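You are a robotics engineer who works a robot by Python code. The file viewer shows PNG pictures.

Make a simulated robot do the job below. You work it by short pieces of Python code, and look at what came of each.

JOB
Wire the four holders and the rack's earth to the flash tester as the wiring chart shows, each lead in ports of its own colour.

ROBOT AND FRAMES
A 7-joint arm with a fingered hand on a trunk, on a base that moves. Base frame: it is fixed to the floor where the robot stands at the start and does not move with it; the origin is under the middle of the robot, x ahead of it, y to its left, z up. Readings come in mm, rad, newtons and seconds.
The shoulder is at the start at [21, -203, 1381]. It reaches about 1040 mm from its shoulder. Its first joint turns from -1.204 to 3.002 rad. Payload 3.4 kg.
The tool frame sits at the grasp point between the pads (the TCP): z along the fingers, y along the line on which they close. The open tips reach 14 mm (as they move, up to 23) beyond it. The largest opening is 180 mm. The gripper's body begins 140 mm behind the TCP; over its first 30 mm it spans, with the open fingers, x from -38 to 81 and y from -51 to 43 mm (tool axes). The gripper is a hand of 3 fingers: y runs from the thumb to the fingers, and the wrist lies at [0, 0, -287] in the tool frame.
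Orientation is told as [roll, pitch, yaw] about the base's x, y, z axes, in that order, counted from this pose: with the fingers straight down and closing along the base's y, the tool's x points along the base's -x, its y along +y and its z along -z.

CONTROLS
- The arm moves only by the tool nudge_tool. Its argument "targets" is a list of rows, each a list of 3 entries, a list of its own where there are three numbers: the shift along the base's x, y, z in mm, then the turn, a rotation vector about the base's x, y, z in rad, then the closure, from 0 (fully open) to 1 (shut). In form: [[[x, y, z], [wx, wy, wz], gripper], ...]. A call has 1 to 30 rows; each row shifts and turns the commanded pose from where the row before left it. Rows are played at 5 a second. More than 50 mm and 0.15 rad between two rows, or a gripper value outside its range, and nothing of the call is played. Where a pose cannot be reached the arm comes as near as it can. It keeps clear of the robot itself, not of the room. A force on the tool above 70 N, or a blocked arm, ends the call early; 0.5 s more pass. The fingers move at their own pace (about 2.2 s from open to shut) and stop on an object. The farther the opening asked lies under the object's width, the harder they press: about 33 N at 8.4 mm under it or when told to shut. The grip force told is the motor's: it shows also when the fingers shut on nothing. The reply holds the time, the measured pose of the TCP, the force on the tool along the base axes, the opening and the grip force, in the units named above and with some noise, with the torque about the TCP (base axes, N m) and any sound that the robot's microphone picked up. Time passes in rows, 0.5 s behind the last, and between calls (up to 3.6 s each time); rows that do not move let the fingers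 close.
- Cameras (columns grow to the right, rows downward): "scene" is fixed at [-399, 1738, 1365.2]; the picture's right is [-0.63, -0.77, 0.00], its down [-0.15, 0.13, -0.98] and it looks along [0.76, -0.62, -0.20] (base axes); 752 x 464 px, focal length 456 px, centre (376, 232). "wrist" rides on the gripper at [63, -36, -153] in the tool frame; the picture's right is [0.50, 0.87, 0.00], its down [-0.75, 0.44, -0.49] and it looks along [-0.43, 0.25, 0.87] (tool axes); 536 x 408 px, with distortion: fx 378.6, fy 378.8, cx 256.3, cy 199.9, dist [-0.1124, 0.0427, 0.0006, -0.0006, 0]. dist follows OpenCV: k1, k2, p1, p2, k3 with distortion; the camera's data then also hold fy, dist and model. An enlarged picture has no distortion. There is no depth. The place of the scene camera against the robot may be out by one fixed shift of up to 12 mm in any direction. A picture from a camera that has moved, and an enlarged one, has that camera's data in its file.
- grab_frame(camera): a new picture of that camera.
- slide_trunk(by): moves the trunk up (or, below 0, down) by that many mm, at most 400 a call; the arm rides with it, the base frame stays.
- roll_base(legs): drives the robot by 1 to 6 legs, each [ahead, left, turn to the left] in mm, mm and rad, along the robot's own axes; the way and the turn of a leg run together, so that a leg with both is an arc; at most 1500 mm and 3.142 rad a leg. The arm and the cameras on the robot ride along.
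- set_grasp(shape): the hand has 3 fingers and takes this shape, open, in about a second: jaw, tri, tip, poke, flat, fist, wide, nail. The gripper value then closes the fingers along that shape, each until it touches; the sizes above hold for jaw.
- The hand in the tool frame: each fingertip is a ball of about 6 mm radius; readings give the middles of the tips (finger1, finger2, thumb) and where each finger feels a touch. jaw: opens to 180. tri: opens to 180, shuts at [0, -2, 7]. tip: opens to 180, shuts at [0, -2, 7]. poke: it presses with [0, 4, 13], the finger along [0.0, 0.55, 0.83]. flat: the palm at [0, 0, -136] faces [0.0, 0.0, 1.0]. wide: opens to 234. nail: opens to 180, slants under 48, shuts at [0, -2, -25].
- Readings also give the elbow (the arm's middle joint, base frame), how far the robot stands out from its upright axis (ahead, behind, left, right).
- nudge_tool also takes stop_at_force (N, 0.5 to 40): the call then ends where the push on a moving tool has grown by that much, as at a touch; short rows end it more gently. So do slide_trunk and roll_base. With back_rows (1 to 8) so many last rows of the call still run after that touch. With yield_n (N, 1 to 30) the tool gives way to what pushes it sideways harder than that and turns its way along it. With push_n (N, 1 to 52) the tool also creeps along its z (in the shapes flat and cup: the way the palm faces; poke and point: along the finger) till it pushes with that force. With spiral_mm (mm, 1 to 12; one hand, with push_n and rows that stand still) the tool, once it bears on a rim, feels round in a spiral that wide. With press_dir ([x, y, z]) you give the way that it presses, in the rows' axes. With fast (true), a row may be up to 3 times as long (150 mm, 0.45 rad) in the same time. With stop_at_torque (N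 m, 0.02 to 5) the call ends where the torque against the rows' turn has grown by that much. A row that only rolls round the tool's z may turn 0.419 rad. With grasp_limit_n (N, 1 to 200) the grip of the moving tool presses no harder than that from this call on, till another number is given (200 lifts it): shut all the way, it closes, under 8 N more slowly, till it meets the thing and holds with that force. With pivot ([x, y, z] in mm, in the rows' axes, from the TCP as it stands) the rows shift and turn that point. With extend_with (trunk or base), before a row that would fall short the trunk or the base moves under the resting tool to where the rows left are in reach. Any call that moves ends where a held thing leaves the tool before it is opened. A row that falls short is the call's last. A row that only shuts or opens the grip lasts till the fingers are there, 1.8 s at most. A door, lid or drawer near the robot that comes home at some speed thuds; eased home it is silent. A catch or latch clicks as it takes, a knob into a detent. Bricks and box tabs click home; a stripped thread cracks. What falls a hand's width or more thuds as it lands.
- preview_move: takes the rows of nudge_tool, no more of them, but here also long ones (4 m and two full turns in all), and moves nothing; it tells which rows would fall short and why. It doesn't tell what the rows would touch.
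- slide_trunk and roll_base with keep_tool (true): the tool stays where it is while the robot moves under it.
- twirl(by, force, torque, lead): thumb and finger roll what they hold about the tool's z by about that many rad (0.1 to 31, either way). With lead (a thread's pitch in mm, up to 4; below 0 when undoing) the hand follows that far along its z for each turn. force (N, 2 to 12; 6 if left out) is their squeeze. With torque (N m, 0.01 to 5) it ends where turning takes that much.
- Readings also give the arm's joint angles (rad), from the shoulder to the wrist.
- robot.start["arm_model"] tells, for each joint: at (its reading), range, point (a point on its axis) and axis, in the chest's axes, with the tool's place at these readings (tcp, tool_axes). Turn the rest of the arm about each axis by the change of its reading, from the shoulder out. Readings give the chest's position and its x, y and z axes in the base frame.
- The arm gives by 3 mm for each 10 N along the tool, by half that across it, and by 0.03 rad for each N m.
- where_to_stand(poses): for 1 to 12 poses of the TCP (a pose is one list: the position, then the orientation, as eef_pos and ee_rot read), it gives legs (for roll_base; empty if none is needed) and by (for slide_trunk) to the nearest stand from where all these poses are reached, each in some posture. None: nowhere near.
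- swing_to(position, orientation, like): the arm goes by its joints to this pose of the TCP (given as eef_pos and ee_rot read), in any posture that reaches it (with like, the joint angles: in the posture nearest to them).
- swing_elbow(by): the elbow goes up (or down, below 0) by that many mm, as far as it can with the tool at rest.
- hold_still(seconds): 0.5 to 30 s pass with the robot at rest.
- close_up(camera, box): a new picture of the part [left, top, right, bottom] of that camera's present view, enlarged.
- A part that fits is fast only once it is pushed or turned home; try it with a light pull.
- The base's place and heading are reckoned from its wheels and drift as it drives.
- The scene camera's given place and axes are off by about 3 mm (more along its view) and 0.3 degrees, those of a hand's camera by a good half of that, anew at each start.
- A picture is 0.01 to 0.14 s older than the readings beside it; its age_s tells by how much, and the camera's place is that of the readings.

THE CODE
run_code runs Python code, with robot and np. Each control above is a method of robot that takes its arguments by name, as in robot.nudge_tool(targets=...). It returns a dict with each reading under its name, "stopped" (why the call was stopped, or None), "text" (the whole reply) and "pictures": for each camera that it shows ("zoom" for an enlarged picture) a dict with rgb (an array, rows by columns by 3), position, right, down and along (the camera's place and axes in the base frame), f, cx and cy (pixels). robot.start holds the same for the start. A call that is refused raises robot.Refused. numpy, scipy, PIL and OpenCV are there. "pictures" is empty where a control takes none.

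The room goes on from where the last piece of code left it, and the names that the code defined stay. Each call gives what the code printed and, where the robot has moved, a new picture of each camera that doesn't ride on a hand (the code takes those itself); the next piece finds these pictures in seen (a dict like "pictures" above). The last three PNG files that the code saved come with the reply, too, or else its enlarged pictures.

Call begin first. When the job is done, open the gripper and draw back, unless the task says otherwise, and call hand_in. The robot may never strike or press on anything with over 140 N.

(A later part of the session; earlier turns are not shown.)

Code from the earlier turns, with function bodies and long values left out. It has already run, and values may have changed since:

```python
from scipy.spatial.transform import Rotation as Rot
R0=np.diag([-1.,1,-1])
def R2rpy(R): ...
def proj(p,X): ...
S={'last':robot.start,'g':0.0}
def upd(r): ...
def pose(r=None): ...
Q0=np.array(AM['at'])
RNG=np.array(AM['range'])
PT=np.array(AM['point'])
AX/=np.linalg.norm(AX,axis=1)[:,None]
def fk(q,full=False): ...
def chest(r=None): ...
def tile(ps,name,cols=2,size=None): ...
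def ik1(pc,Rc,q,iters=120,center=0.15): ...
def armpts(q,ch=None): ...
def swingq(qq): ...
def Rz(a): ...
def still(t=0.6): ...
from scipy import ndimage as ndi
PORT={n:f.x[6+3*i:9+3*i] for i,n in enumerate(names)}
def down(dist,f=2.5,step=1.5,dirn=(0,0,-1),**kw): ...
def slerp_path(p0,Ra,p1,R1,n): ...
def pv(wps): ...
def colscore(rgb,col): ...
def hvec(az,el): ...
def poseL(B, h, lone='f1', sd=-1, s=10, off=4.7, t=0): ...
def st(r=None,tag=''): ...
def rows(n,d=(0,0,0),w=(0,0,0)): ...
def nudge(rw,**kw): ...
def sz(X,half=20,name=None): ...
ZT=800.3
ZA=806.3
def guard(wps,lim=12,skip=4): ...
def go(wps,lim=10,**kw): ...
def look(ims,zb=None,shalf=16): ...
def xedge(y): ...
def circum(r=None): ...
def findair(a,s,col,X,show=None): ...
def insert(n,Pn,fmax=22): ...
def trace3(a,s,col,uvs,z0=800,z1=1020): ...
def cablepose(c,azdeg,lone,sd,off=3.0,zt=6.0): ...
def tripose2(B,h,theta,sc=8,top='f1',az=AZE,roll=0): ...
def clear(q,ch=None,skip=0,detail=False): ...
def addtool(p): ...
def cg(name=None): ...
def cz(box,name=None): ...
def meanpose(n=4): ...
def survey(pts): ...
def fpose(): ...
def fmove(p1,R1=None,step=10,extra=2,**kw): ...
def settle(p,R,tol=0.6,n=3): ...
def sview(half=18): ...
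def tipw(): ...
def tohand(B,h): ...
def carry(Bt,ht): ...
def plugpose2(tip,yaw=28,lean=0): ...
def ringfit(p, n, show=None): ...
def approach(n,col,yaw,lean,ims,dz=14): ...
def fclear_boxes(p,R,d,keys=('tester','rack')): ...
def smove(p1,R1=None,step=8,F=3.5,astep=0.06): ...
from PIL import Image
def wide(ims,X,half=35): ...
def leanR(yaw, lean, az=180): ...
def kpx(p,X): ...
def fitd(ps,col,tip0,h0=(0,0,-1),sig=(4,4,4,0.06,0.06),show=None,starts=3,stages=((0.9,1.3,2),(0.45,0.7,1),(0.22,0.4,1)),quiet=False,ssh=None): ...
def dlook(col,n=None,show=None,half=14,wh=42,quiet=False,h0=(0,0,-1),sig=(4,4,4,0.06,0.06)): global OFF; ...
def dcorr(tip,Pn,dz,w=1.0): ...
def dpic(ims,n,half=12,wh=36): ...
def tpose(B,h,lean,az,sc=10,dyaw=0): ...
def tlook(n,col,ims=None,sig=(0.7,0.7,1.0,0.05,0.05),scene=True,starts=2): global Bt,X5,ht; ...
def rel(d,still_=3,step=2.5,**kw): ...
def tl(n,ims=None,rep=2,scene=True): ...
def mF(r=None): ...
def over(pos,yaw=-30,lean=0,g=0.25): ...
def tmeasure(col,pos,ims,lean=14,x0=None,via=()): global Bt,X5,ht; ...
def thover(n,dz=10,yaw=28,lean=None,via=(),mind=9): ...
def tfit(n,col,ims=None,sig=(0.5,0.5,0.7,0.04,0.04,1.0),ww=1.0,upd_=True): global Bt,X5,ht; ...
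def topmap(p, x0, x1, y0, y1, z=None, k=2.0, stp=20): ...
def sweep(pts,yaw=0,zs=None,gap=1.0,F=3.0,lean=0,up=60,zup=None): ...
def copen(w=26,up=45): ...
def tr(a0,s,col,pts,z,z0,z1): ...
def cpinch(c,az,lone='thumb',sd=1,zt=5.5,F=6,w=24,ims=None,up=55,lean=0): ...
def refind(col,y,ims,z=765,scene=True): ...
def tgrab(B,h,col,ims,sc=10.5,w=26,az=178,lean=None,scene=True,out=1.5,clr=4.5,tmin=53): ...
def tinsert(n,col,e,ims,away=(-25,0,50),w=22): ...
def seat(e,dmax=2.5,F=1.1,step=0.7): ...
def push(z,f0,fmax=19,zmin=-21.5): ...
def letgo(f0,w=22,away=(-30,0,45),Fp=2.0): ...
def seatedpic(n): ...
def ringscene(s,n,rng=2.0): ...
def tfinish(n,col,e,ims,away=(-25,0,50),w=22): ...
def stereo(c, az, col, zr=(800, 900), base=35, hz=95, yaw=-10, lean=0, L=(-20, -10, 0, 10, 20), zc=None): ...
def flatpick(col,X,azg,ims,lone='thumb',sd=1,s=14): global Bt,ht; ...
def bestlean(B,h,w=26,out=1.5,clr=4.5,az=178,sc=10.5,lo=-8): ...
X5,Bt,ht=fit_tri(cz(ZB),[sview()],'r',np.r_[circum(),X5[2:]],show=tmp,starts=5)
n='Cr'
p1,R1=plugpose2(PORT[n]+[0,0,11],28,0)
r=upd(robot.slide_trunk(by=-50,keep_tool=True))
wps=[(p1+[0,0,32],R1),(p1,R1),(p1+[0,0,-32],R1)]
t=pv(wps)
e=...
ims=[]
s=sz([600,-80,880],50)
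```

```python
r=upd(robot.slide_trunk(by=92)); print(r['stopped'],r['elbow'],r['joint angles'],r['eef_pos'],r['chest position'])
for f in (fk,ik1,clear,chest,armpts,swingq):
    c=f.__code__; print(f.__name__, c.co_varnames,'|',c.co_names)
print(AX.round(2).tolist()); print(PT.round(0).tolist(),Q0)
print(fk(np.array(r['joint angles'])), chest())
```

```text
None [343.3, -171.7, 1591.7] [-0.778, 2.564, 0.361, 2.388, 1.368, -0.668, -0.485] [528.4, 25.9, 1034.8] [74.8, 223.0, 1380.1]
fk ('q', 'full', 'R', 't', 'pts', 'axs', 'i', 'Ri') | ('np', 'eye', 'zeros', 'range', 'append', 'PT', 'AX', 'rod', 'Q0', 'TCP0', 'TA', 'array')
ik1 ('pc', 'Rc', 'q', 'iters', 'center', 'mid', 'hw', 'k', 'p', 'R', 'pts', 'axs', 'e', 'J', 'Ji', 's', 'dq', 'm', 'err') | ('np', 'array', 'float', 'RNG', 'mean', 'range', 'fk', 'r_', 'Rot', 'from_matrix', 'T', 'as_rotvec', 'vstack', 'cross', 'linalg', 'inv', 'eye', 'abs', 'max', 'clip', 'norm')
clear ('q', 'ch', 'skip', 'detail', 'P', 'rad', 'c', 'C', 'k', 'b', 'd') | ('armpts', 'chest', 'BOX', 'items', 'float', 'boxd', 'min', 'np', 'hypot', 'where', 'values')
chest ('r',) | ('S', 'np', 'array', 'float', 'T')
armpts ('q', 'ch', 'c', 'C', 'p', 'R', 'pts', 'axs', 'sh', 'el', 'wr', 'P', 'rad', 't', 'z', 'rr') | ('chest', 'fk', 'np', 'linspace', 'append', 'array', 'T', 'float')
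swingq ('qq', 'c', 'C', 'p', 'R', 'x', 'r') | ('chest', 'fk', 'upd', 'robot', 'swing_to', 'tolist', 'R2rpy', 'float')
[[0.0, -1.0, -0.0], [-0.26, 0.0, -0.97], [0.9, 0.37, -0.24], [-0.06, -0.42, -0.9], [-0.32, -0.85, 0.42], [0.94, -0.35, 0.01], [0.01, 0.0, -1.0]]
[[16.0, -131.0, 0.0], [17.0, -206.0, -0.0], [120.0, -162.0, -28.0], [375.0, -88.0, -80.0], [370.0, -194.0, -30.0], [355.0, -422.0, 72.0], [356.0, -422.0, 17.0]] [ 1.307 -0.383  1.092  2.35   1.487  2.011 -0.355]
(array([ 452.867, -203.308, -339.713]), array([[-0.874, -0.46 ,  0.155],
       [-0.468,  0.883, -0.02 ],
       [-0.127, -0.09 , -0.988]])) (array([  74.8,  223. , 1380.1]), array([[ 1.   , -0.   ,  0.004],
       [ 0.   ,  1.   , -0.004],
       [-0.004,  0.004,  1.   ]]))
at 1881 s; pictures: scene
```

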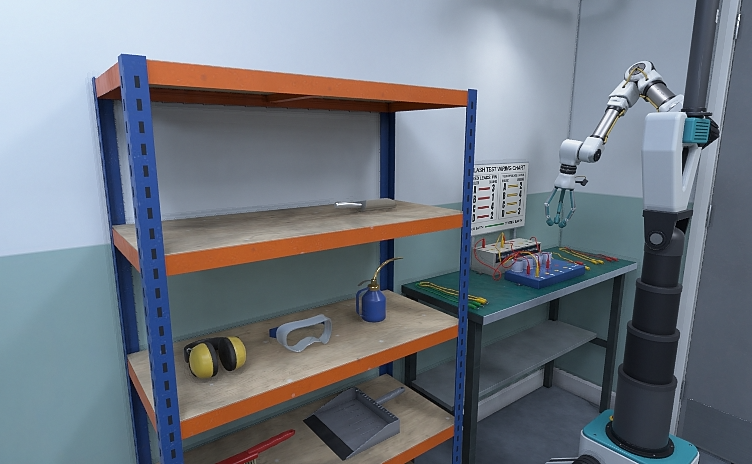

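```python
def jac(q):
    p,R,pts,axs=fk(q,True)
    return np.vstack([np.cross(axs,p-pts).T/300,axs.T]),p,R,pts
def selfmotion(q,sgn,n=260,ds=0.03):
    q=q.copy(); J,p0,R0_,pts=jac(q); out=[q.copy()]; v0=None
    for i in range(n):
        J,p,R,pts=jac(q); v=np.linalg.svd(J)[2][-1]
        if v0 is None:
            dz=(jac(q+1e-3*v)[3][3]-pts[3])[2]; v=v*np.sign(dz)*sgn
        elif v@v0<0: v=-v
        v0=v; q=q+ds*v
        J,p,R,pts=jac(q); e=np.r_[(p0-p)/300,Rot.from_matrix(R0_@R.T).as_rotvec()]; q=q+np.linalg.pinv(J)@e
        if (q<RNG[:,0]).any() or (q>RNG[:,1]).any(): break
        out.append(q.copy())
    return np.array(out)
c,C=chest(); qn=np.array(S['last']['joint angles'])
def follow(q,pw,Rw):
    p,R=fk(q); pc=C.T@(np.array(pw)-c); Rc=C.T@Rw
    for pp,RR in slerp_path(p,R,pc,Rc,12):
        o=ik1(pp,RR,q,iters=25,center=0.03); q=o[0] if isinstance(o,tuple) else o
    return q
for x in (400,480):
  for y in (-120,-180,-240):
    for z in (960,1060):
        q=follow(qn,[x,y,z],leanR(0,0)); o=selfmotion(q,-1)
        print(x,y,z,q.round(1)[:4],'->',o[-1].round(1),len(o),'minq2 %.2f'%o[:,1].min(),'clr %.0f'%min(clear(k) for k in o[::6]))
```

```text
400 -120 960 [-0.7  2.  -0.   2.5] -> [-1.1  1.7  0.6  2.5  1.2 -1.2 -0.5] 35 minq2 1.68 clr 97
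400 -120 1060 [-0.2  1.9 -0.1  2.5] -> [-1.1  1.6  1.   2.5  1.5 -1.5 -0.6] 60 minq2 1.58 clr 93
400 -180 960 [-0.4  1.9 -0.3  2.4] -> [ 2.1  1.6 -2.6  2.4  1.2 -1.3 -0.7] 118 minq2 1.61 clr 92
400 -180 1060 [ 0.1  1.9 -0.4  2.5] -> [ 2.5  1.8 -2.5  2.5  1.4 -1.7 -0.8] 115 minq2 1.67 clr 91
400 -240 960 [-0.1  1.9 -0.5  2.3] -> [ 2.2  1.8 -2.6  2.3  1.2 -1.4 -1. ] 109 minq2 1.68 clr 92
400 -240 1060 [ 0.2  2.  -0.5  2.4] -> [ 2.6  1.9 -2.6  2.4  1.4 -1.8 -1. ] 113 minq2 1.75 clr 93
480 -120 960 [-0.8  2.2  0.2  2.3] -> [-1.1  1.9  0.7  2.3  1.3 -1.1 -0.5] 25 minq2 1.91 clr 107
480 -120 1060 [-0.6  2.1  0.3  2.3] -> [-1.1  1.8  1.   2.3  1.5 -1.4 -0.6] 37 minq2 1.79 clr 108
480 -180 960 [-0.7  2.1  0.1  2.2] -> [-1.1  1.8  0.7  2.2  1.4 -1.2 -0.7] 30 minq2 1.78 clr 107
480 -180 1060 [-0.4  2.   0.1  2.3] -> [-1.1  1.7  1.   2.3  1.5 -1.5 -0.8] 44 minq2 1.68 clr 98
480 -240 960 [-0.7  2.   0.1  2.1] -> [-1.1  1.7  0.7  2.1  1.4 -1.2 -0.9] 34 minq2 1.68 clr 98
480 -240 1060 [-0.3  1.9  0.   2.2] -> [-1.1  1.6  1.1  2.2  1.5 -1.5 -0.9] 53 minq2 1.60 clr 94
at 1881 s; pictures: none, as the robot has not moved
```

```python
def js(): r=S['last']; print(r['eef_pos'],'elbow',r['elbow'],r['joint angles'],r['stopped'])
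Rv=leanR(0,0)
go([(np.array([420,-190,1030.]),Rv),(np.array([385,-200,980.]),Rv)],g=0.8); js()
r=upd(robot.swing_elbow(by=-70)); js()
wps=[(np.array([365,-170,860.]),Rv)]
print(pv(wps),guard(wps))
go(wps,step=15); js()
```

```text
[385.0, -202.0, 979.3] elbow [148.4, -326.9, 1518.3] [-0.194, 1.995, -0.468, 2.423, 1.337, -0.822, -0.688] None
[385.0, -202.0, 979.3] elbow [103.9, -348.6, 1455.2] [0.154, 1.799, -0.684, 2.419, 1.311, -1.058, -0.75] None
every row is in reach (90.852554124743, 'rightwall', array([ 375., -186.,  920.]))
[365.5, -170.6, 859.7] elbow [114.4, -353.0, 1337.0] [0.016, 1.518, -0.81, 2.325, 0.923, -1.07, -0.621] None
at 1887 s; pictures: scene
```

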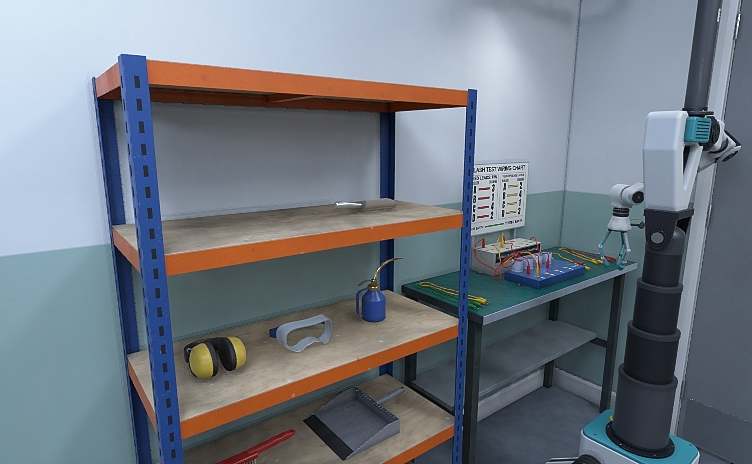

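```python
r=upd(robot.swing_elbow(by=-100)); js()
go([(np.array([420,-200,960.]),Rv),(np.array([520,-250,1010.]),leanR(-30,0))],g=0.1); js(); still(0.5); a0=cg()
go([(np.array([620,-170,1060.]),leanR(-30,0))],g=0.1); js(); still(0.5); a1=cg()
ims=[topmap(a0,440,830,-460,-60,k=1.6),topmap(a1,540,830,-400,60,k=1.6,z=860)]
tile(ims,'w.png',cols=2)
```

```text
[365.3, -171.0, 859.9] elbow [47.5, -326.5, 1239.8] [-0.504, 1.19, -0.105, 2.325, 0.873, -1.388, -0.829] None
[522.1, -249.1, 1010.3] elbow [167.4, -322.1, 1248.6] [0.316, 1.19, -0.29, 1.979, 1.255, -1.752, -0.555] None
[621.5, -169.2, 1064.0] elbow [284.0, -286.0, 1266.2] [0.937, 1.012, -0.798, 1.801, 1.295, -1.85, -0.424] None
at 1895 s; pictures: scene, w.png
```

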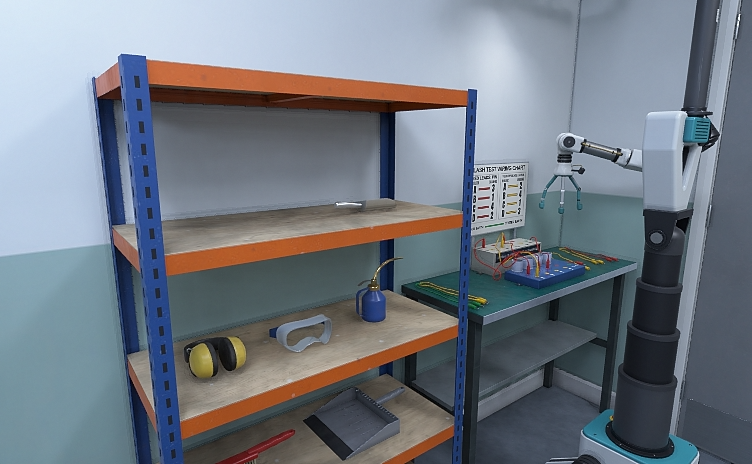

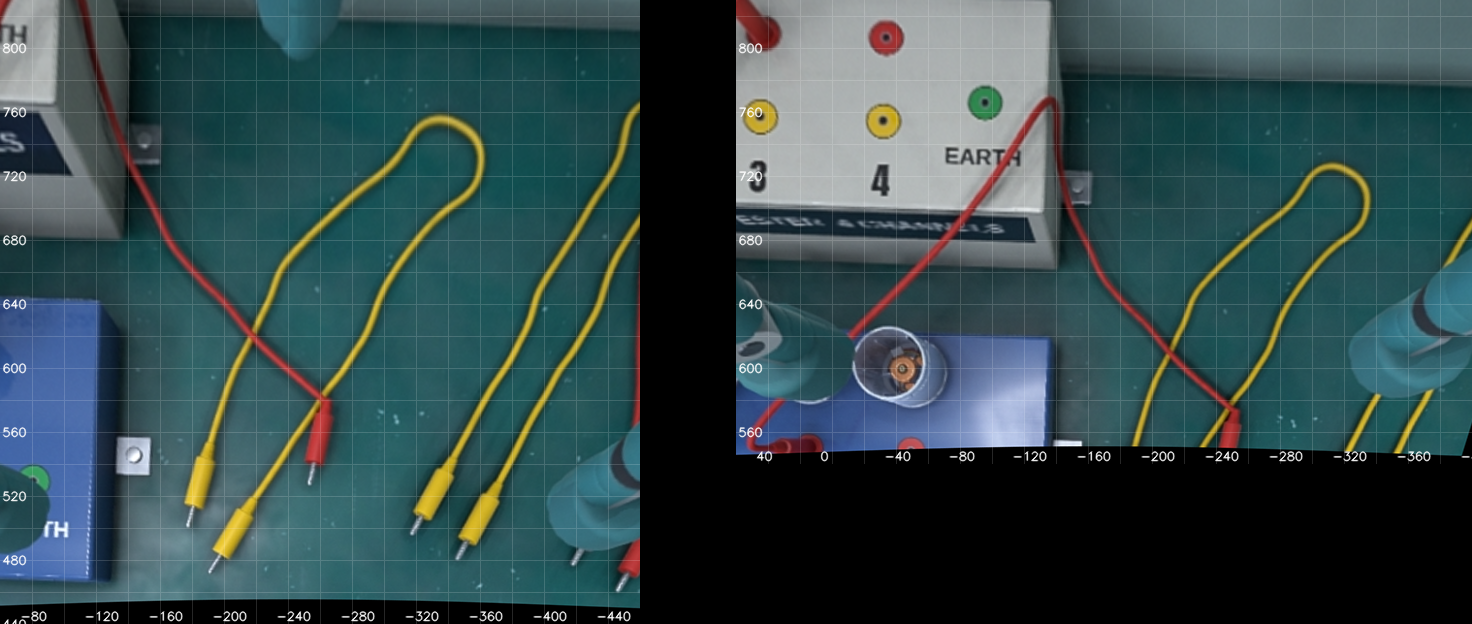

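```python
go([(np.array([640,-270,930.]),leanR(-10,0))],g=1-100/180); still(0.5); a1=cg()
go([(np.array([570,-205,930.]),leanR(-10,0))],g=1-100/180); still(0.5); a0=cg()
js()
ims=[topmap(a0,500,700,-340,-140,k=2.4),topmap(a1,500,700,-340,-140,k=2.4)]
tile(ims,'w.png',cols=2)
def autotrace(a0,a1,col,start,az,n=9,stp=12,zr=(799,900)):
    # follow the cord in a0 from 'start' (apparent point on the bench plane), match each point in a1
    m=(colscore(a0['rgb'],col)>0).astype(np.float32); P=np.array([start[0],start[1],ZT+3.]); out=[]
    for i in range(n):
        u=hvec(np.radians(az),0); v=np.array([-u[1],u[0],0]); Q=P+u*stp
        t=np.linspace(-8,8,65); U=proj(a0,Q+np.outer(t,v)); w=ndi.map_coordinates(m,[U[:,1],U[:,0]],order=1)
        if w.sum()<2: break
        Q=Q+v*(w@t/w.sum()); az=np.degrees(np.arctan2(*(Q-P)[1::-1])); P=Q; out.append(tuple(proj(a0,P)[0]))
    return trace3(a0,a1,col,out,z0=zr[0],z1=zr[1])
T3=autotrace(a0,a1,'r',(582,-260),48)
```

```text
[566.5, -205.8, 929.9] elbow [215.4, -311.6, 1257.4] [0.674, 1.164, -0.885, 1.855, 1.213, -1.501, -0.808] None
(np.int64(188), np.int64(107)) [[588.6, -251.5, 804.3]]
(np.int64(195), np.int64(118)) [[594.9, -244.2, 804.9]]
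(np.int64(205), np.int64(133)) [[603.7, -233.6, 805.2]]
(np.int64(216), np.int64(151)) [[615.5, -221.2, 804.5]]
(np.int64(219), np.int64(156)) [[619.2, -217.7, 803.5]]
(np.int64(226), np.int64(172)) [[631.3, -208.0, 802.5]]
(np.int64(229), np.int64(179)) [[636.6, -203.8, 802.4]]
(np.int64(241), np.int64(201)) [[652.5, -187.9, 803.5]]
(np.int64(241), np.int64(201)) [[652.5, -187.9, 803.5]]
at 1898 s; pictures: scene, w.png
```

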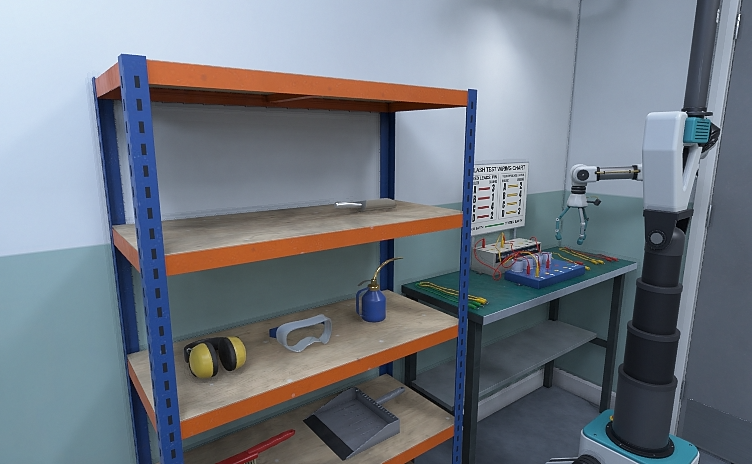

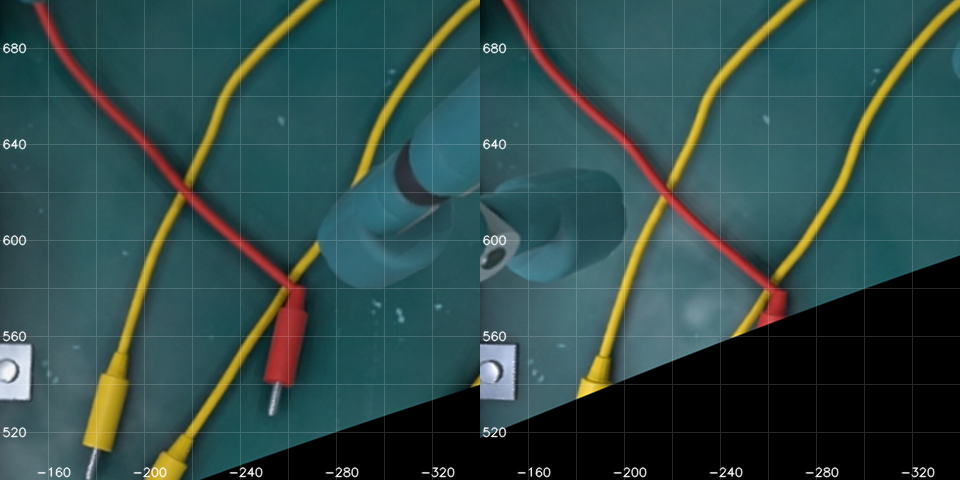

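```python
ims=[]
Rg=cpinch([601,-237,807],230,'f1',-1,zt=7.3,w=22,ims=None)
print(np.degrees(R2rpy(Rg)))
p0,_=pose()
smove(p0+[0,0,30],Rg,step=5,F=2.5)
smove(p0+[-10,-10,85],Rg,step=8,F=2.5); still(0.6)
s=sz([590,-245,850],26); ims.append(s['rgb']); ims.append(cg()['rgb'])
tile(ims,'w.png',cols=2)
```

```text
pinch [603.5, -241.5, 816.4] mF [-0.85, 0.28, 3.64] w 0.0 gf 5.9 tips [[7.9, 4.8, 9.3], [-3.8, 3.7, 9.2], [0.4, -3.0, 8.9]] touch None []
[  0.   0. -10.]
at 1911 s; pictures: scene, w.png
```

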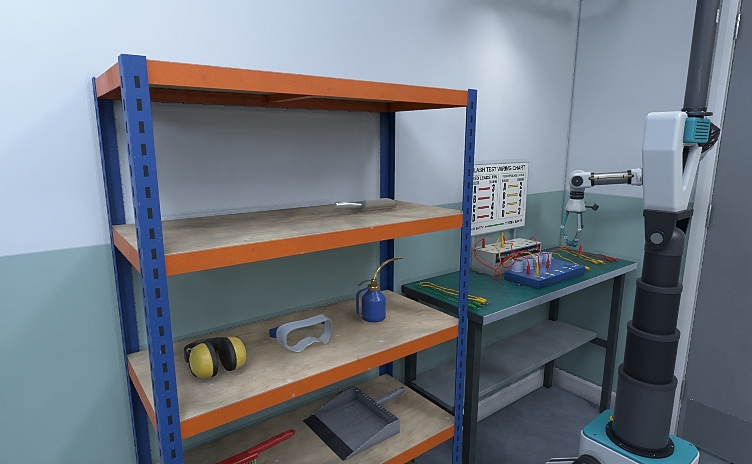

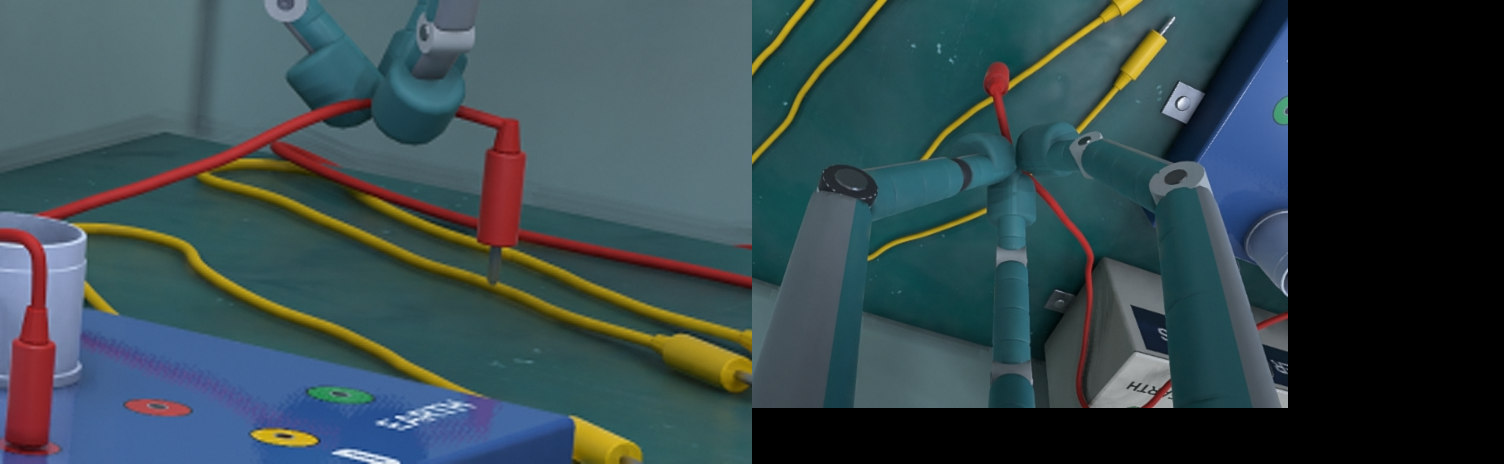

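```python
ims=[]
R2=Rz(np.radians(-45))@Rg; y=-262; xe=xedge(y)
wps=[(np.array([480,y,890.]),R2),(np.array([xe-14,y,880.]),R2),(np.array([xe-14,y,830.]),R2),(np.array([xe-12,y,813.]),R2)]
print(pv(wps),guard(wps))
for w_ in wps: smove(*w_,step=8,F=2.5)
still(0.6); js()
s=sz([xe,y,800],26); ims.append(s['rgb'])
copen(w=24,up=45)
def refind(col,y,ims,z=765):
    x=xedge(y)-47
    go([(np.array([x,y+4,860.]),leanR(0,0))],g=1-60/180,step=30); still(0.8)
    X=[x+15,y,z]
    a=cz([130,30,400,235]); s=sz(X,24)
    B,h=findair(a,s,col,X,ims)
    print('from edge %.1f'%(xedge(B[1])-B[0]))
    return B,h
try: B,h=refind('r',y,ims)
finally: tile(ims,'w.png',cols=2)
```

```text
every row is in reach (90.64387419177376, 'rightwall', array([ 400., -262.,  880.]))
["stopped in row 5: the force on the tool changed by as much as was asked; the commanded pose now lies on the row's line, as far along as the tool got"]
[403.1, -261.2, 815.4] elbow [120.6, -352.6, 1322.6] [0.185, 1.478, -0.946, 2.016, 1.086, -0.949, 0.045] None
blob [ 386.326 -264.08   748.986] [0.5370396574028771, 0.5370396574028371] [ 0.003  0.01  -1.   ]
fitw B [ 385.657 -264.18   761.871] az 87.9 el -88.2 [(43, 0.27), (178, 0.09)]
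from edge 28.1
at 1933 s; pictures: scene, w.png
```

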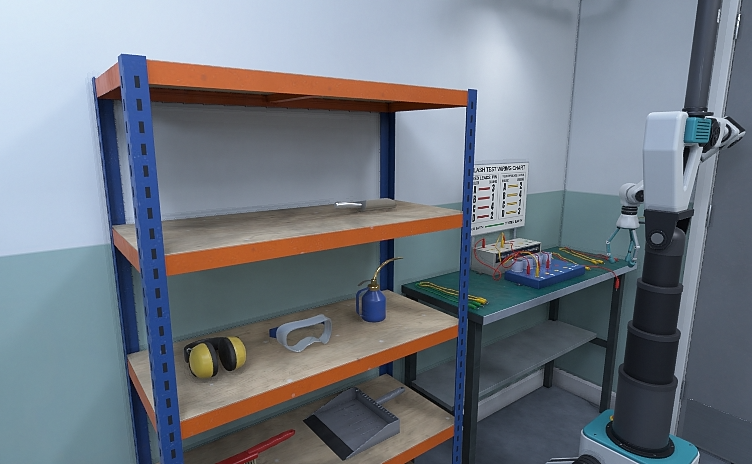

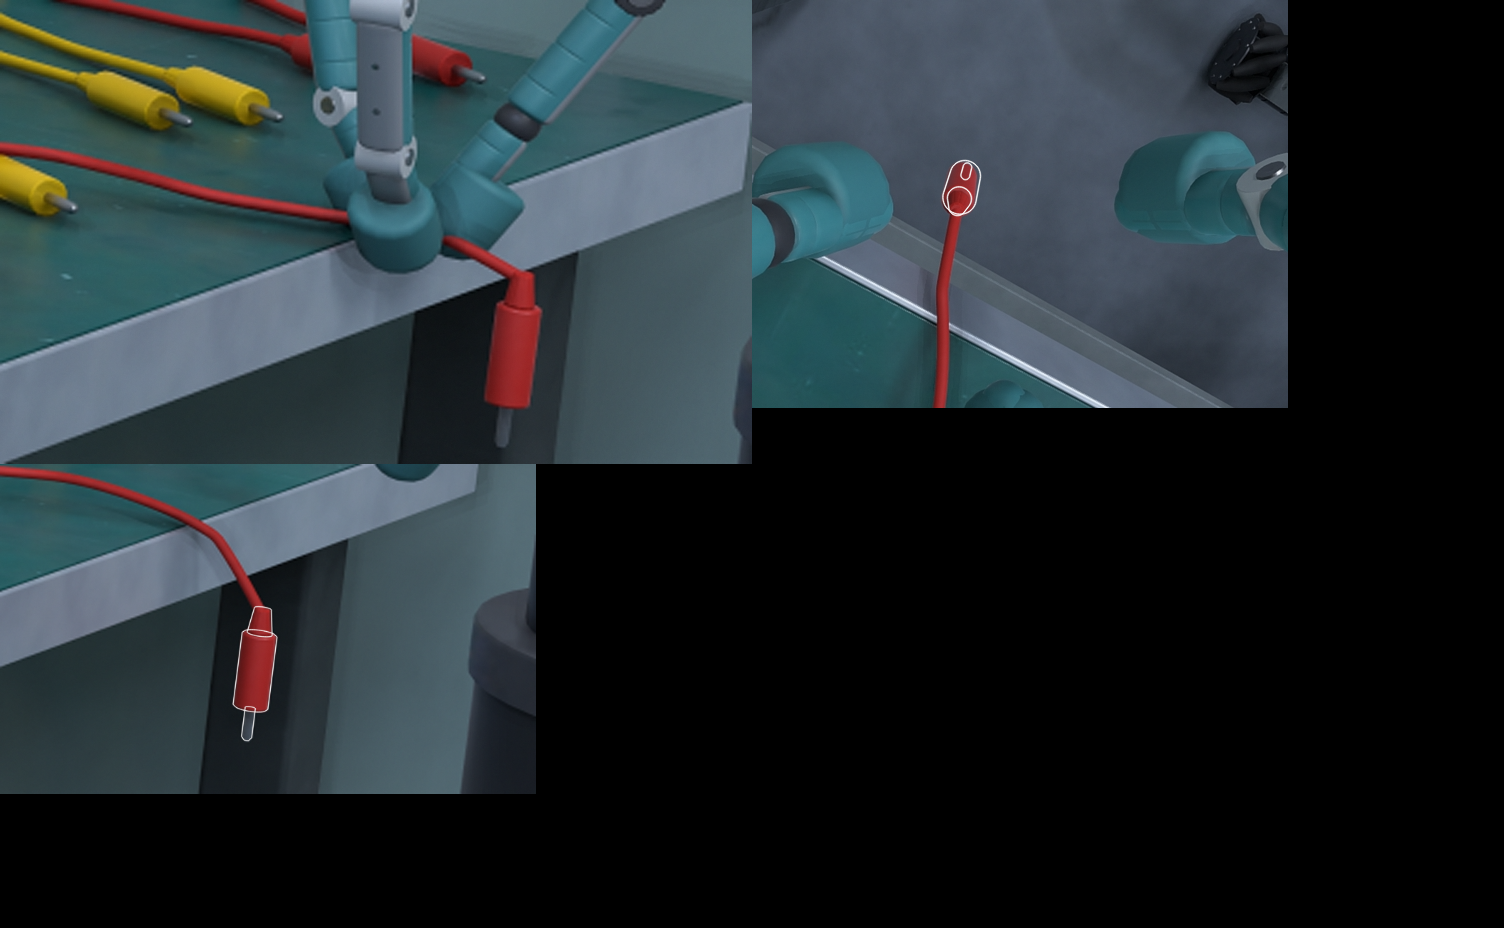

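```python
def elb(lim=1.15,by=-110):
    q=S['last']['joint angles']
    if lim<q[1]<1.62: upd(robot.swing_elbow(by=by)); js()
ims=[]
elb(by=-130)
ln=tgrab(B,h,'r',ims,lean=26,out=0); js(); elb()
ims=[]
tmeasure('r',[470,-240,930],ims,x0=np.r_[circum(),12,0.15,0.03]); js(); elb()
n='4r'
thover(n,dz=12,via=[(620,-230,990),(735,-170,1000),(750,-60,985)])
e=tfit(n,'r',ims,upd_=False,ww=0.6)
s=sz([680,-90,900],45); ims.append(s['rgb'])
tile(ims,'w.png',cols=2)
```

```text
lean 26 t 64 clear 13.0
grip pt off [-2.8  0.4 -0.7] h [ 0.  0. -1.] None
12N [385.8, -264.2, 757.2] mF [0.12, 0.05, -0.07] w 10.2 gf 12.1 tips [[7.0, 5.2, 7.8], [-7.1, 3.4, 7.0], [0.3, -10.6, 5.4]] touch [[4.9, 2.7, 7.5], [-3.7, 1.8, 6.5], [0.1, -7.5, 6.1]] []
[360.7, -263.8, 786.3] elbow [93.4, -356.1, 1361.7] [0.346, 1.607, -1.66, 1.897, -0.592, -0.37, 0.07] None
[360.8, -263.9, 786.6] elbow [86.7, -358.1, 1361.2] [0.436, 1.656, -1.733, 1.955, -0.538, -0.368, 0.007] None
tri c [ 0.94  -0.821] s 11.0 h [0.171 0.072 0.983] t 79.3 tip [ 6.405  1.49  37.915] shifts [0.263 0.628] score 50
[469.2, -239.8, 929.9] elbow [115.1, -355.5, 1409.4] [0.049, 1.749, -0.689, 2.262, 1.044, -0.803, -1.196] None
lean 1 (5.793118651057853, 'chart', array([776., -48., 952.])) {'tester': 6.4, 'rack': 135.8, 'holders': 122.4}
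  err [ 0.41  0.51 11.53] (prior [ 0.87  0.89 10.75] ) h [ 0.02  -0.006 -1.   ] z [ 0.4  0.1  0.2  0.  -0.1 -0.8] ring 42 0.76 [-0.9  0.1] [-0.2 -0.1 -0.2]
at 1983 s; pictures: scene, w.png
```

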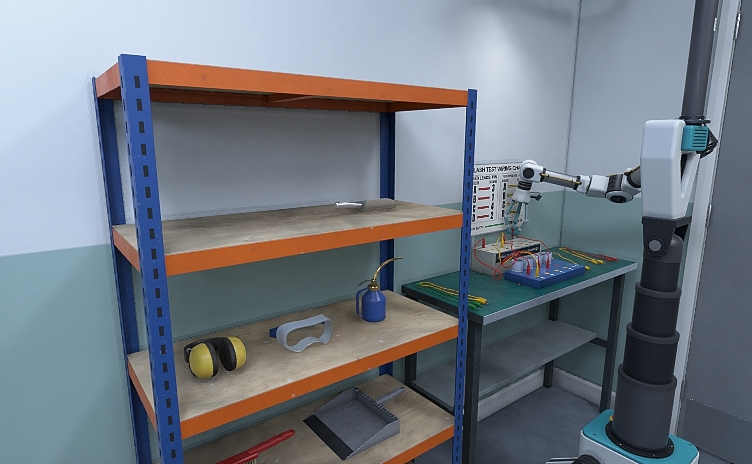

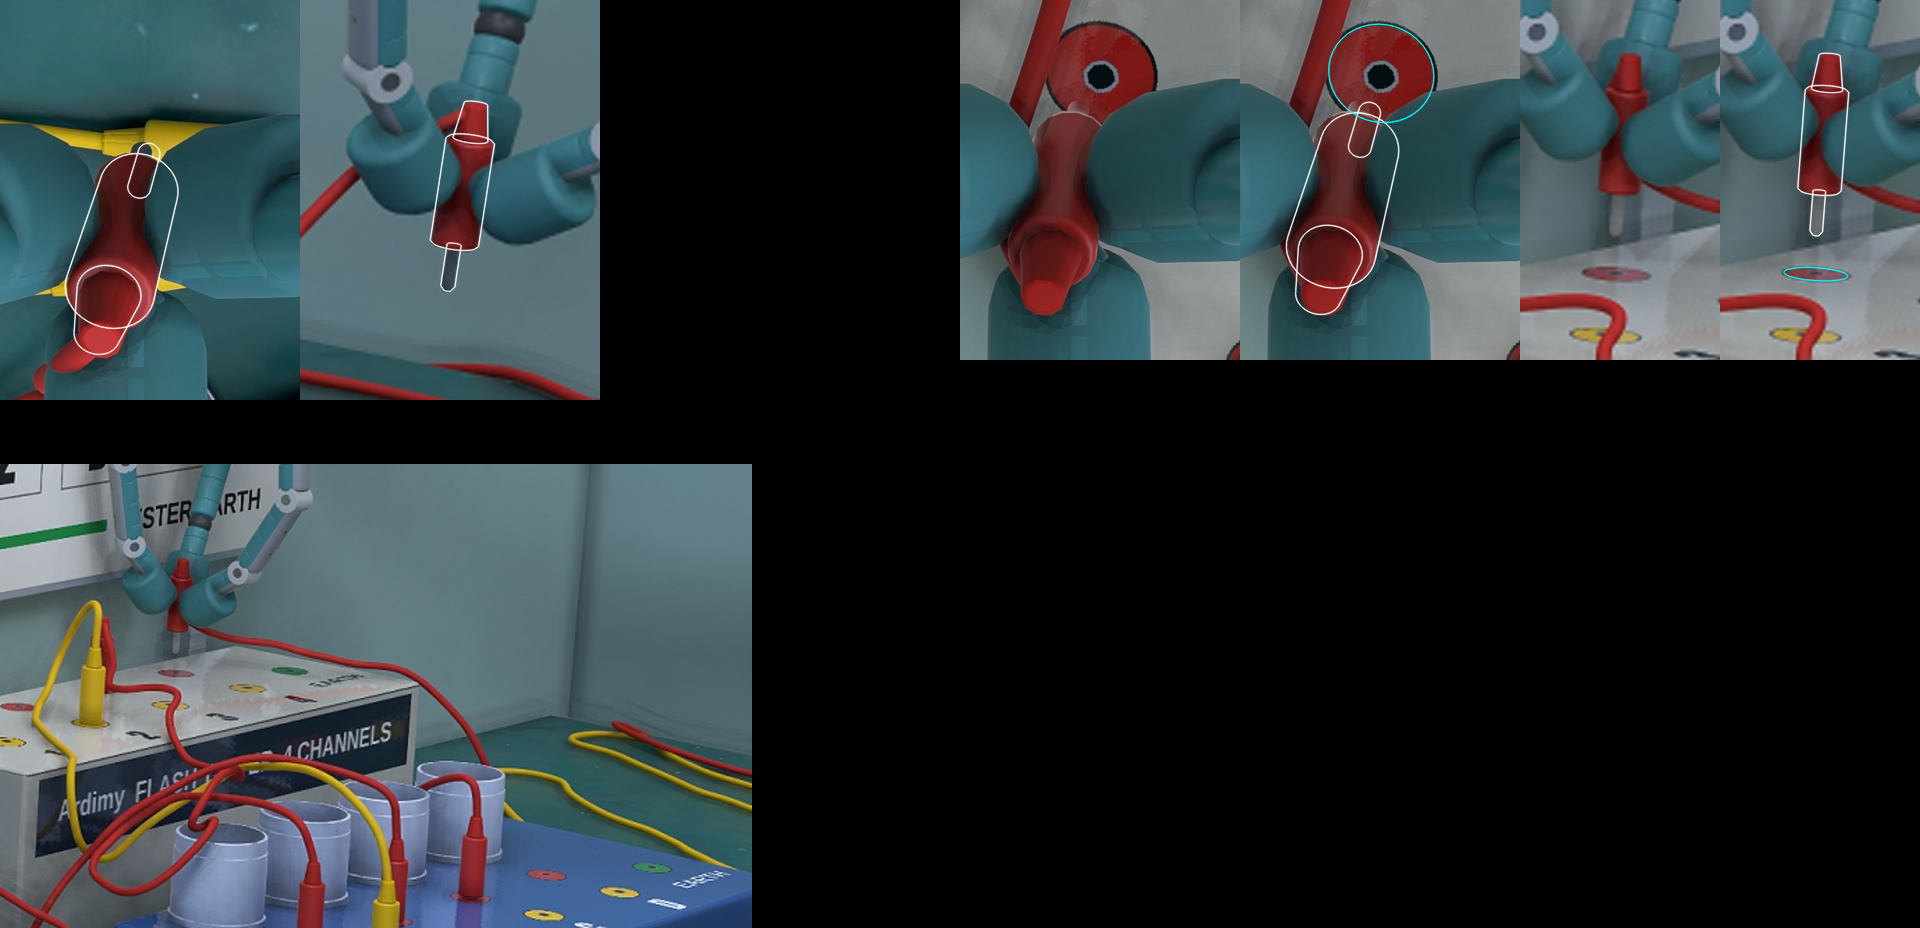

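```python
BIAS=np.array([-0.35,0.7,0])
def tinsert(n,col,e,ims,away=(-25,0,50),w=22,bias=None,tries=((0,0),(-0.8,0.5),(0.8,-0.5))):
    b=BIAS if bias is None else np.array(bias,float)
    sg=(0.35,0.35,0.5,0.025,0.025,1.0)
    e=e-b; rel([-e[0],-e[1],3-e[2]],still_=4)
    e=tfit(n,col,None,upd_=False,sig=sg)-b
    if np.hypot(*e[:2])>1.3 or e[2]>4.5:
        rel([-e[0]*0.7,-e[1]*0.7,2.8-e[2]],still_=4)
        e=tfit(n,col,None,upd_=False,sig=sg)-b
        if np.hypot(*e[:2])>1.6: tfit(n,col,ims,upd_=False); raise RuntimeError('aim')
    e=e.copy(); _,Ra=pose(); h=Ra@ht
    lat=e[:2]+h[:2]*e[2]; e[:2]-=0.35*lat
    z,f0=seat(e,dmax=3.0)
    e2=tfit(n,col,ims,upd_=False)
    if z>-1.7 or e2[2]>-1.0:
        rel([0,0,4]); print('RIM? lifted'); return False,f0
    ok=push(z,f0,zmin=-21.5)
    if ok: ok=letgo(f0,w=w,away=away)
    return ok,f0
ims=[]
js()
ok,f0=tinsert(n,'r',e,ims,away=(-30,0,50),bias=(-0.6,0.7,0))
s=sz([680,-90,900],45); ims.append(np.hstack([seatedpic(n),s['rgb'][:340,:640]]))
tile(ims,'w.png',cols=1)
```

```text
[776.4, -48.1, 951.6] elbow [373.6, -159.5, 1175.3] [0.923, 0.574, -0.838, 1.421, 0.873, -1.604, -1.492] None
  err [-1.41  0.99  3.2 ] (prior [-0.67  0.83  2.26] ) h [ 0.014  0.006 -1.   ] z [ 0.2  0.7 -0.2 -0.1  0.4 -1.2] ring 32 0.71 [-1.  -0.3] [-0.2 -0.2 -0.2]
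  seat 1.2:-0.1 0.5:0.2 -0.2:0.3 -0.9:0.5 -1.6:0.9 -2.3:0.6 -3.0:1.3
  err [-1.45  1.56 -1.67] (prior [-1.02  1.3  -2.68] ) h [ 0.024  0.014 -1.   ] z [ 0.5  0.3  0.3 -0.3  0.3 -1. ] ring 34 0.66 [-1.1 -0.2] [-0.2 -0.2 -0.2]
  push -4:2.0 -5:2.7 -5:2.9 -7:4.3 -8:4.8 -9:3.3 -11:5.4 -12:6.5 -13:7.4 -14:8.6 -16:10.1 -17:10.6 -18:10.3 side [-0.9  1.2] SNAP
  pull [4.1, 2.3, 0.3, -1.4, -2.9] HELD
at 2013 s; pictures: scene, w.png
```

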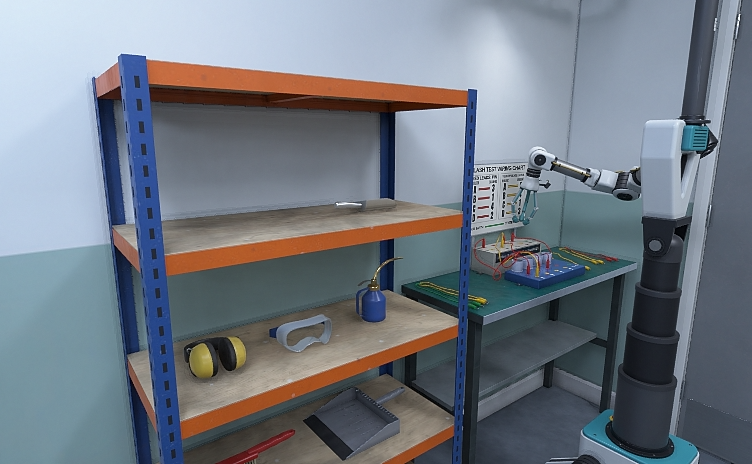

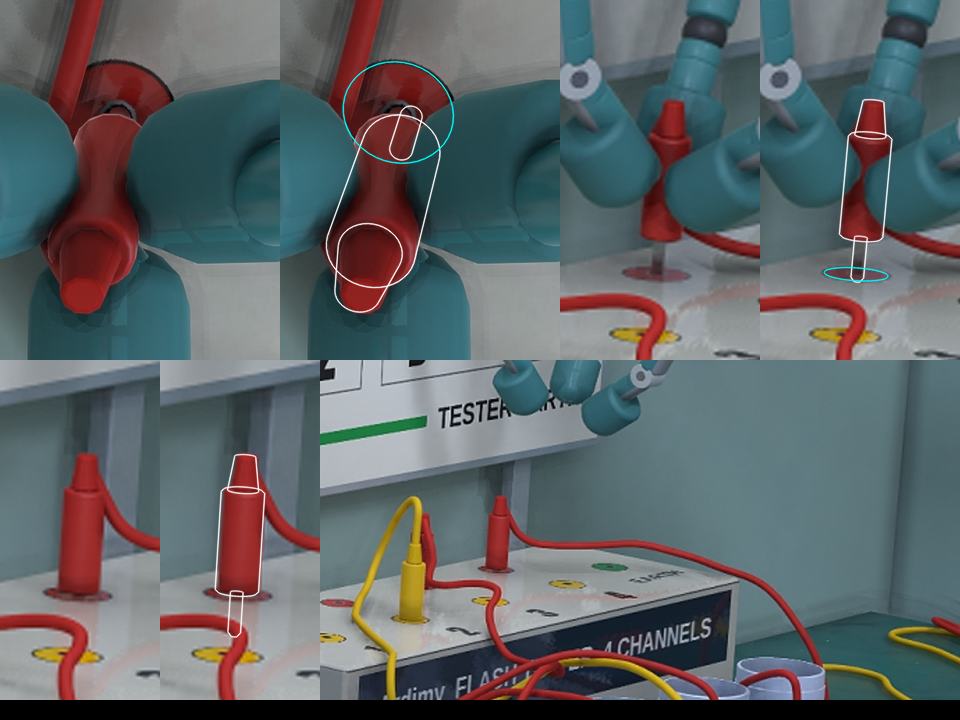

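```python
go([(np.array([700,-60,1040.]),leanR(-30,8))],g=0.35); still(0.5); a1=cg()
go([(np.array([700,90,1040.]),leanR(-30,8))],g=0.35); still(0.5); a0=cg()
ims=[topmap(a0,650,830,-40,220,z=902,k=2.4),topmap(a1,650,830,-180,80,z=902,k=2.4)]
tile(ims,'w.png',cols=2)
at0,at1=a0,a1
```

```text
at 2018 s; pictures: scene, w.png
```

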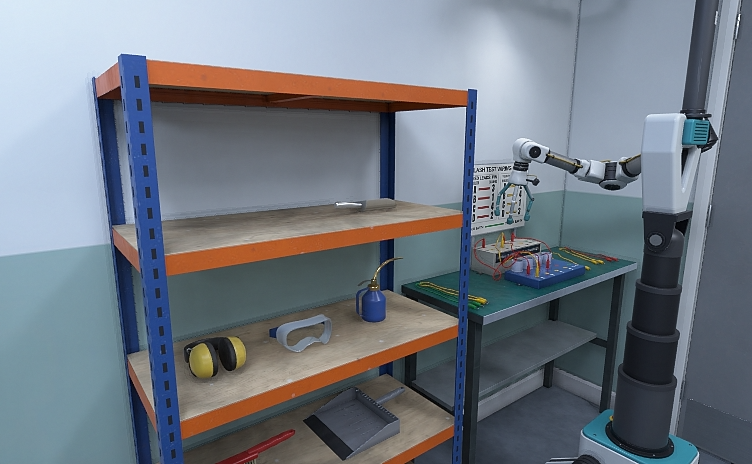

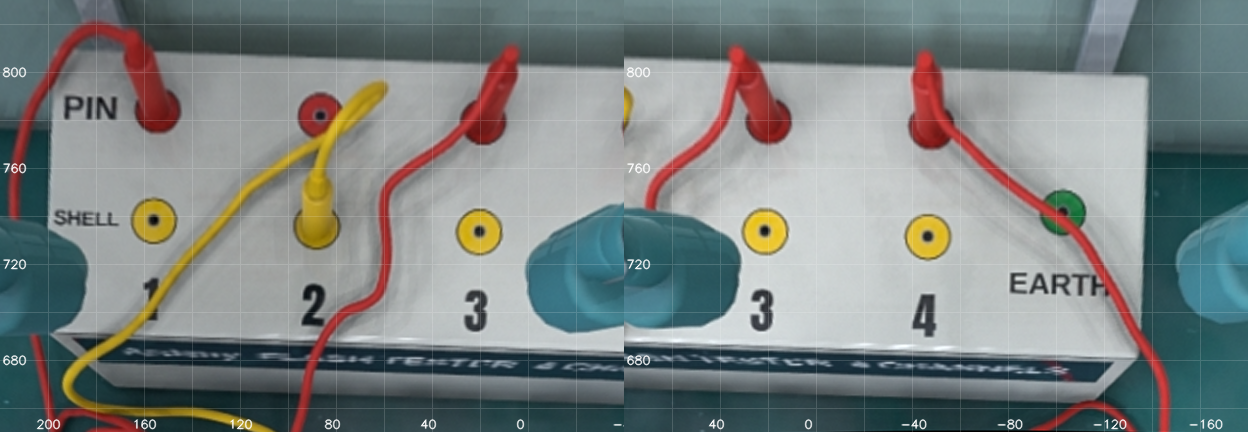

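```python
go([(np.array([720,150,1010.]),leanR(-30,10))],g=0.45); still(0.5); a0=cg()
go([(np.array([690,60,1010.]),leanR(-30,10))],g=0.45); still(0.5); a1=cg()
ims=[topmap(a0,650,830,0,220,z=905,k=2.4),topmap(a1,650,830,0,220,z=905,k=2.4)]
tile(ims,'w.png',cols=2)
T3=tr(a0,a1,'y',[(776,75),(768,90),(760,104),(752,116),(740,126),(725,138),(705,153)],905,899,950)
```

```text
(np.int64(156), np.int64(154)) [[770.5, 77.5, 913.5], [751.8, 86.6, 942.7]]
(np.int64(173), np.int64(145)) [[763.9, 90.8, 911.8]]
(np.int64(194), np.int64(132)) [[756.4, 106.3, 906.5]]
(np.int64(206), np.int64(124)) [[750.3, 115.5, 905.8]]
(np.int64(219), np.int64(109)) [[739.1, 125.5, 904.8]]
(np.int64(236), np.int64(90)) [[724.6, 138.1, 905.8], [708.5, 140.1, 943.4]]
(np.int64(259), np.int64(63)) []
at 2021 s; pictures: scene, w.png
```

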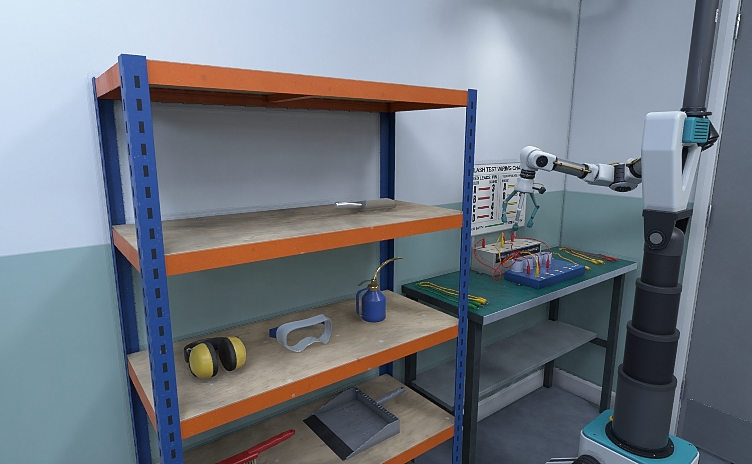

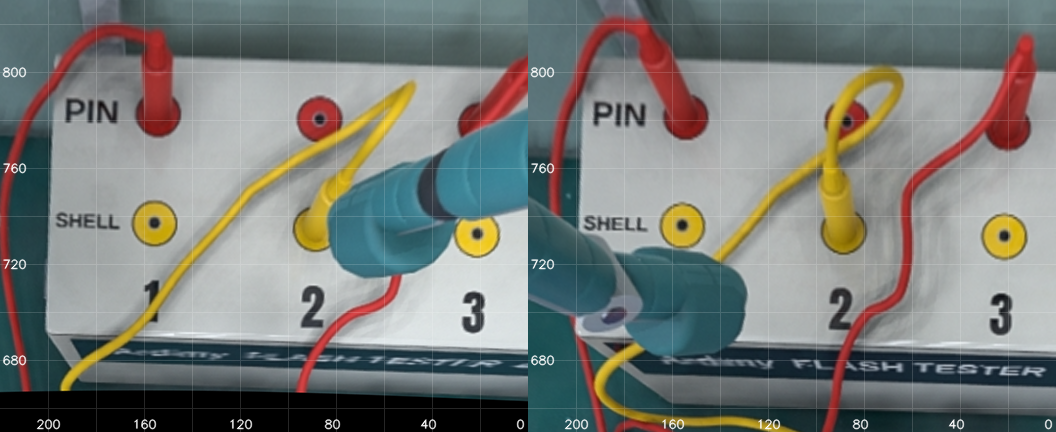

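```python
def spinch(c,az,lone,sd,zs,F=7,w=20,lean=0,up=55,ims=None):
    # pinch a cord that lies on a surface at height zs
    c=np.array([c[0],c[1],zs+7.0],float)
    pg,Rg=cablepose(c,az,lone,sd,off=3.2,zt=7.0)
    if lean:
        L=leanR(0,lean)@R0.T; pg=c+L@(pg-c); Rg=L@Rg
    go([(pg+[0,0,up],Rg)],g=1-w/180,step=25); nudge(rows(2))
    smove(pg+[0,0,7],Rg,step=8,F=2.5)
    p,_=fpose(); d=pg-p; rel([d[0],d[1],0],still_=1)
    down(12,f=1.5,step=1.0)
    nudge(rows(4),push_n=3)
    S['g']=1.0; nudge(rows(8),push_n=3,grasp_limit_n=F); st(tag='pinch')
    if ims is not None: look(ims)
    return Rg
ims=[]
Rg=spinch((733,131),139,'thumb',1,901.6,lean=3,ims=ims)
p0,_=pose(); smove(p0+[-6,0,25],Rg,step=5,F=2.5); still(0.5); st()
look(ims)
tile(ims,'w.png',cols=2)
```

```text
pinch [736.4, 131.6, 916.7] mF [-0.52, -0.26, 3.77] w 0.1 gf 6.6 tips [[3.8, 3.6, 8.1], [-3.2, 3.1, 8.1], [0.2, -4.2, 7.8]] touch None []
 [730.6, 133.2, 938.8] mF [0.27, 0.11, -0.04] w 0.1 gf 6.9 tips [[2.4, 3.9, 7.9], [-3.2, 3.1, 8.1], [0.2, -4.2, 7.8]] touch None []
at 2035 s; pictures: scene, w.png
```

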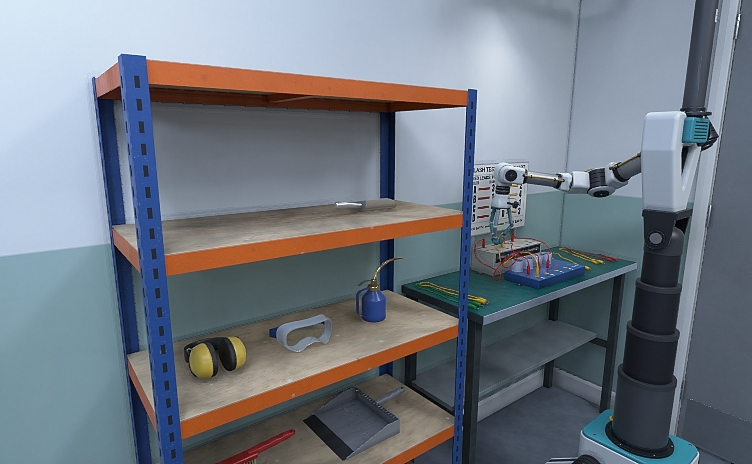

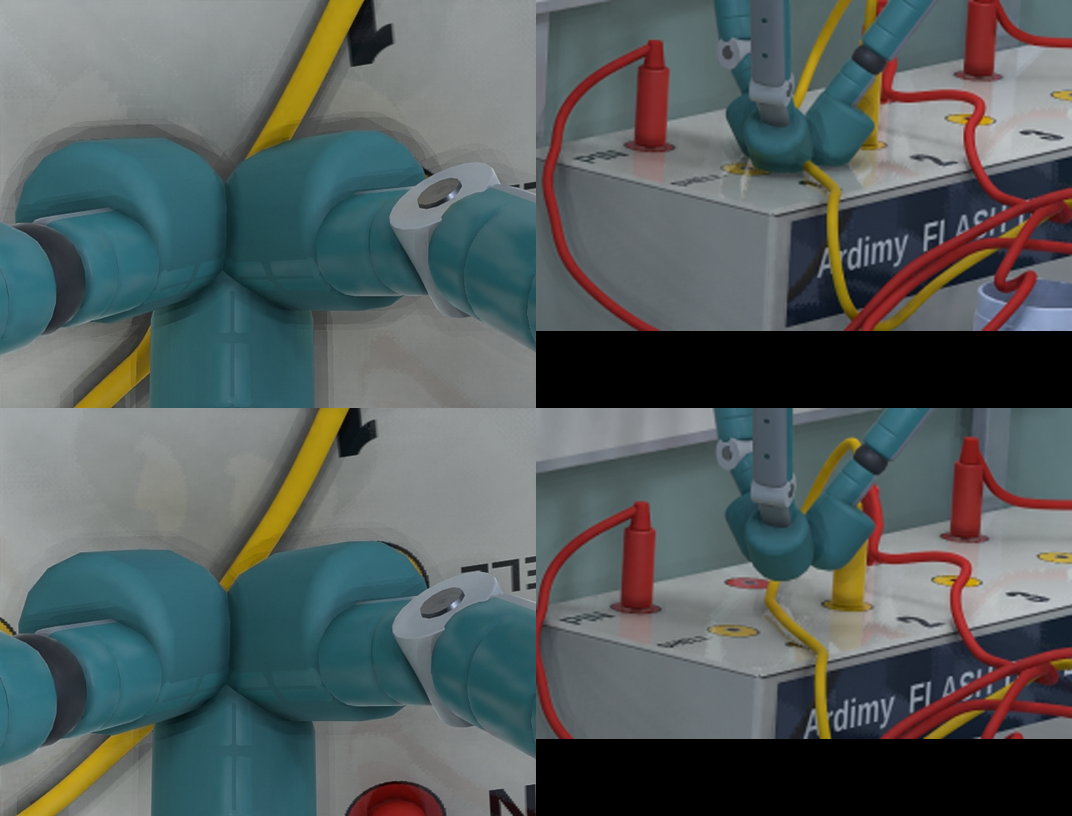

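```python
ims=[]
rel([-10,0,70],step=10,still_=0)
go([(np.array([640,0,1060.]),leanR(-20,5)),(np.array([540,-250,1010.]),leanR(-30,0))],g=0.4); elb(); js()
wps=[(np.array([520,-400,960.]),leanR(-30,0))]
print(pv(wps),guard(wps))
go(wps,g=0.45); still(0.5); a0=cg(); js()
Image.fromarray(topmap(a0,420,800,-560,-260,k=1.8)).save('w.png')
for lone,sd in (('thumb',1),('f1',-1)):
    pg,Rg=poseL(np.array([517,-441,ZA]),hvec(np.radians(150),0),lone,sd,14)
    wps=[(pg+[0,0,60],Rg),(pg,Rg)]; print(lone,np.degrees(R2rpy(Rg))[2].round(),pv(wps),guard(wps))
```

```text
[540.8, -248.9, 1008.5] elbow [190.3, -305.1, 1205.5] [0.363, 1.063, -0.251, 1.923, 1.159, -1.866, -0.597] None
[540.8, -248.9, 1008.5] elbow [190.3, -305.1, 1205.5] [0.363, 1.063, -0.251, 1.923, 1.159, -1.866, -0.597] None
every row is in reach (69.99979506374814, 'rightwall', array([ 520., -400.,  960.]))
[521.7, -397.0, 960.5] elbow [156.8, -329.2, 1248.7] [0.243, 1.21, -0.225, 1.597, 1.21, -1.607, -0.944] None
thumb -30.0 every row is in reach (40.00572305601014, 'rightwall', array([ 507., -430.,  816.]))
f1 -90.0 every row is in reach (31.899335429991368, 'rightwall', array([ 503., -438.,  816.]))
at 2046 s; pictures: scene, w.png
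```

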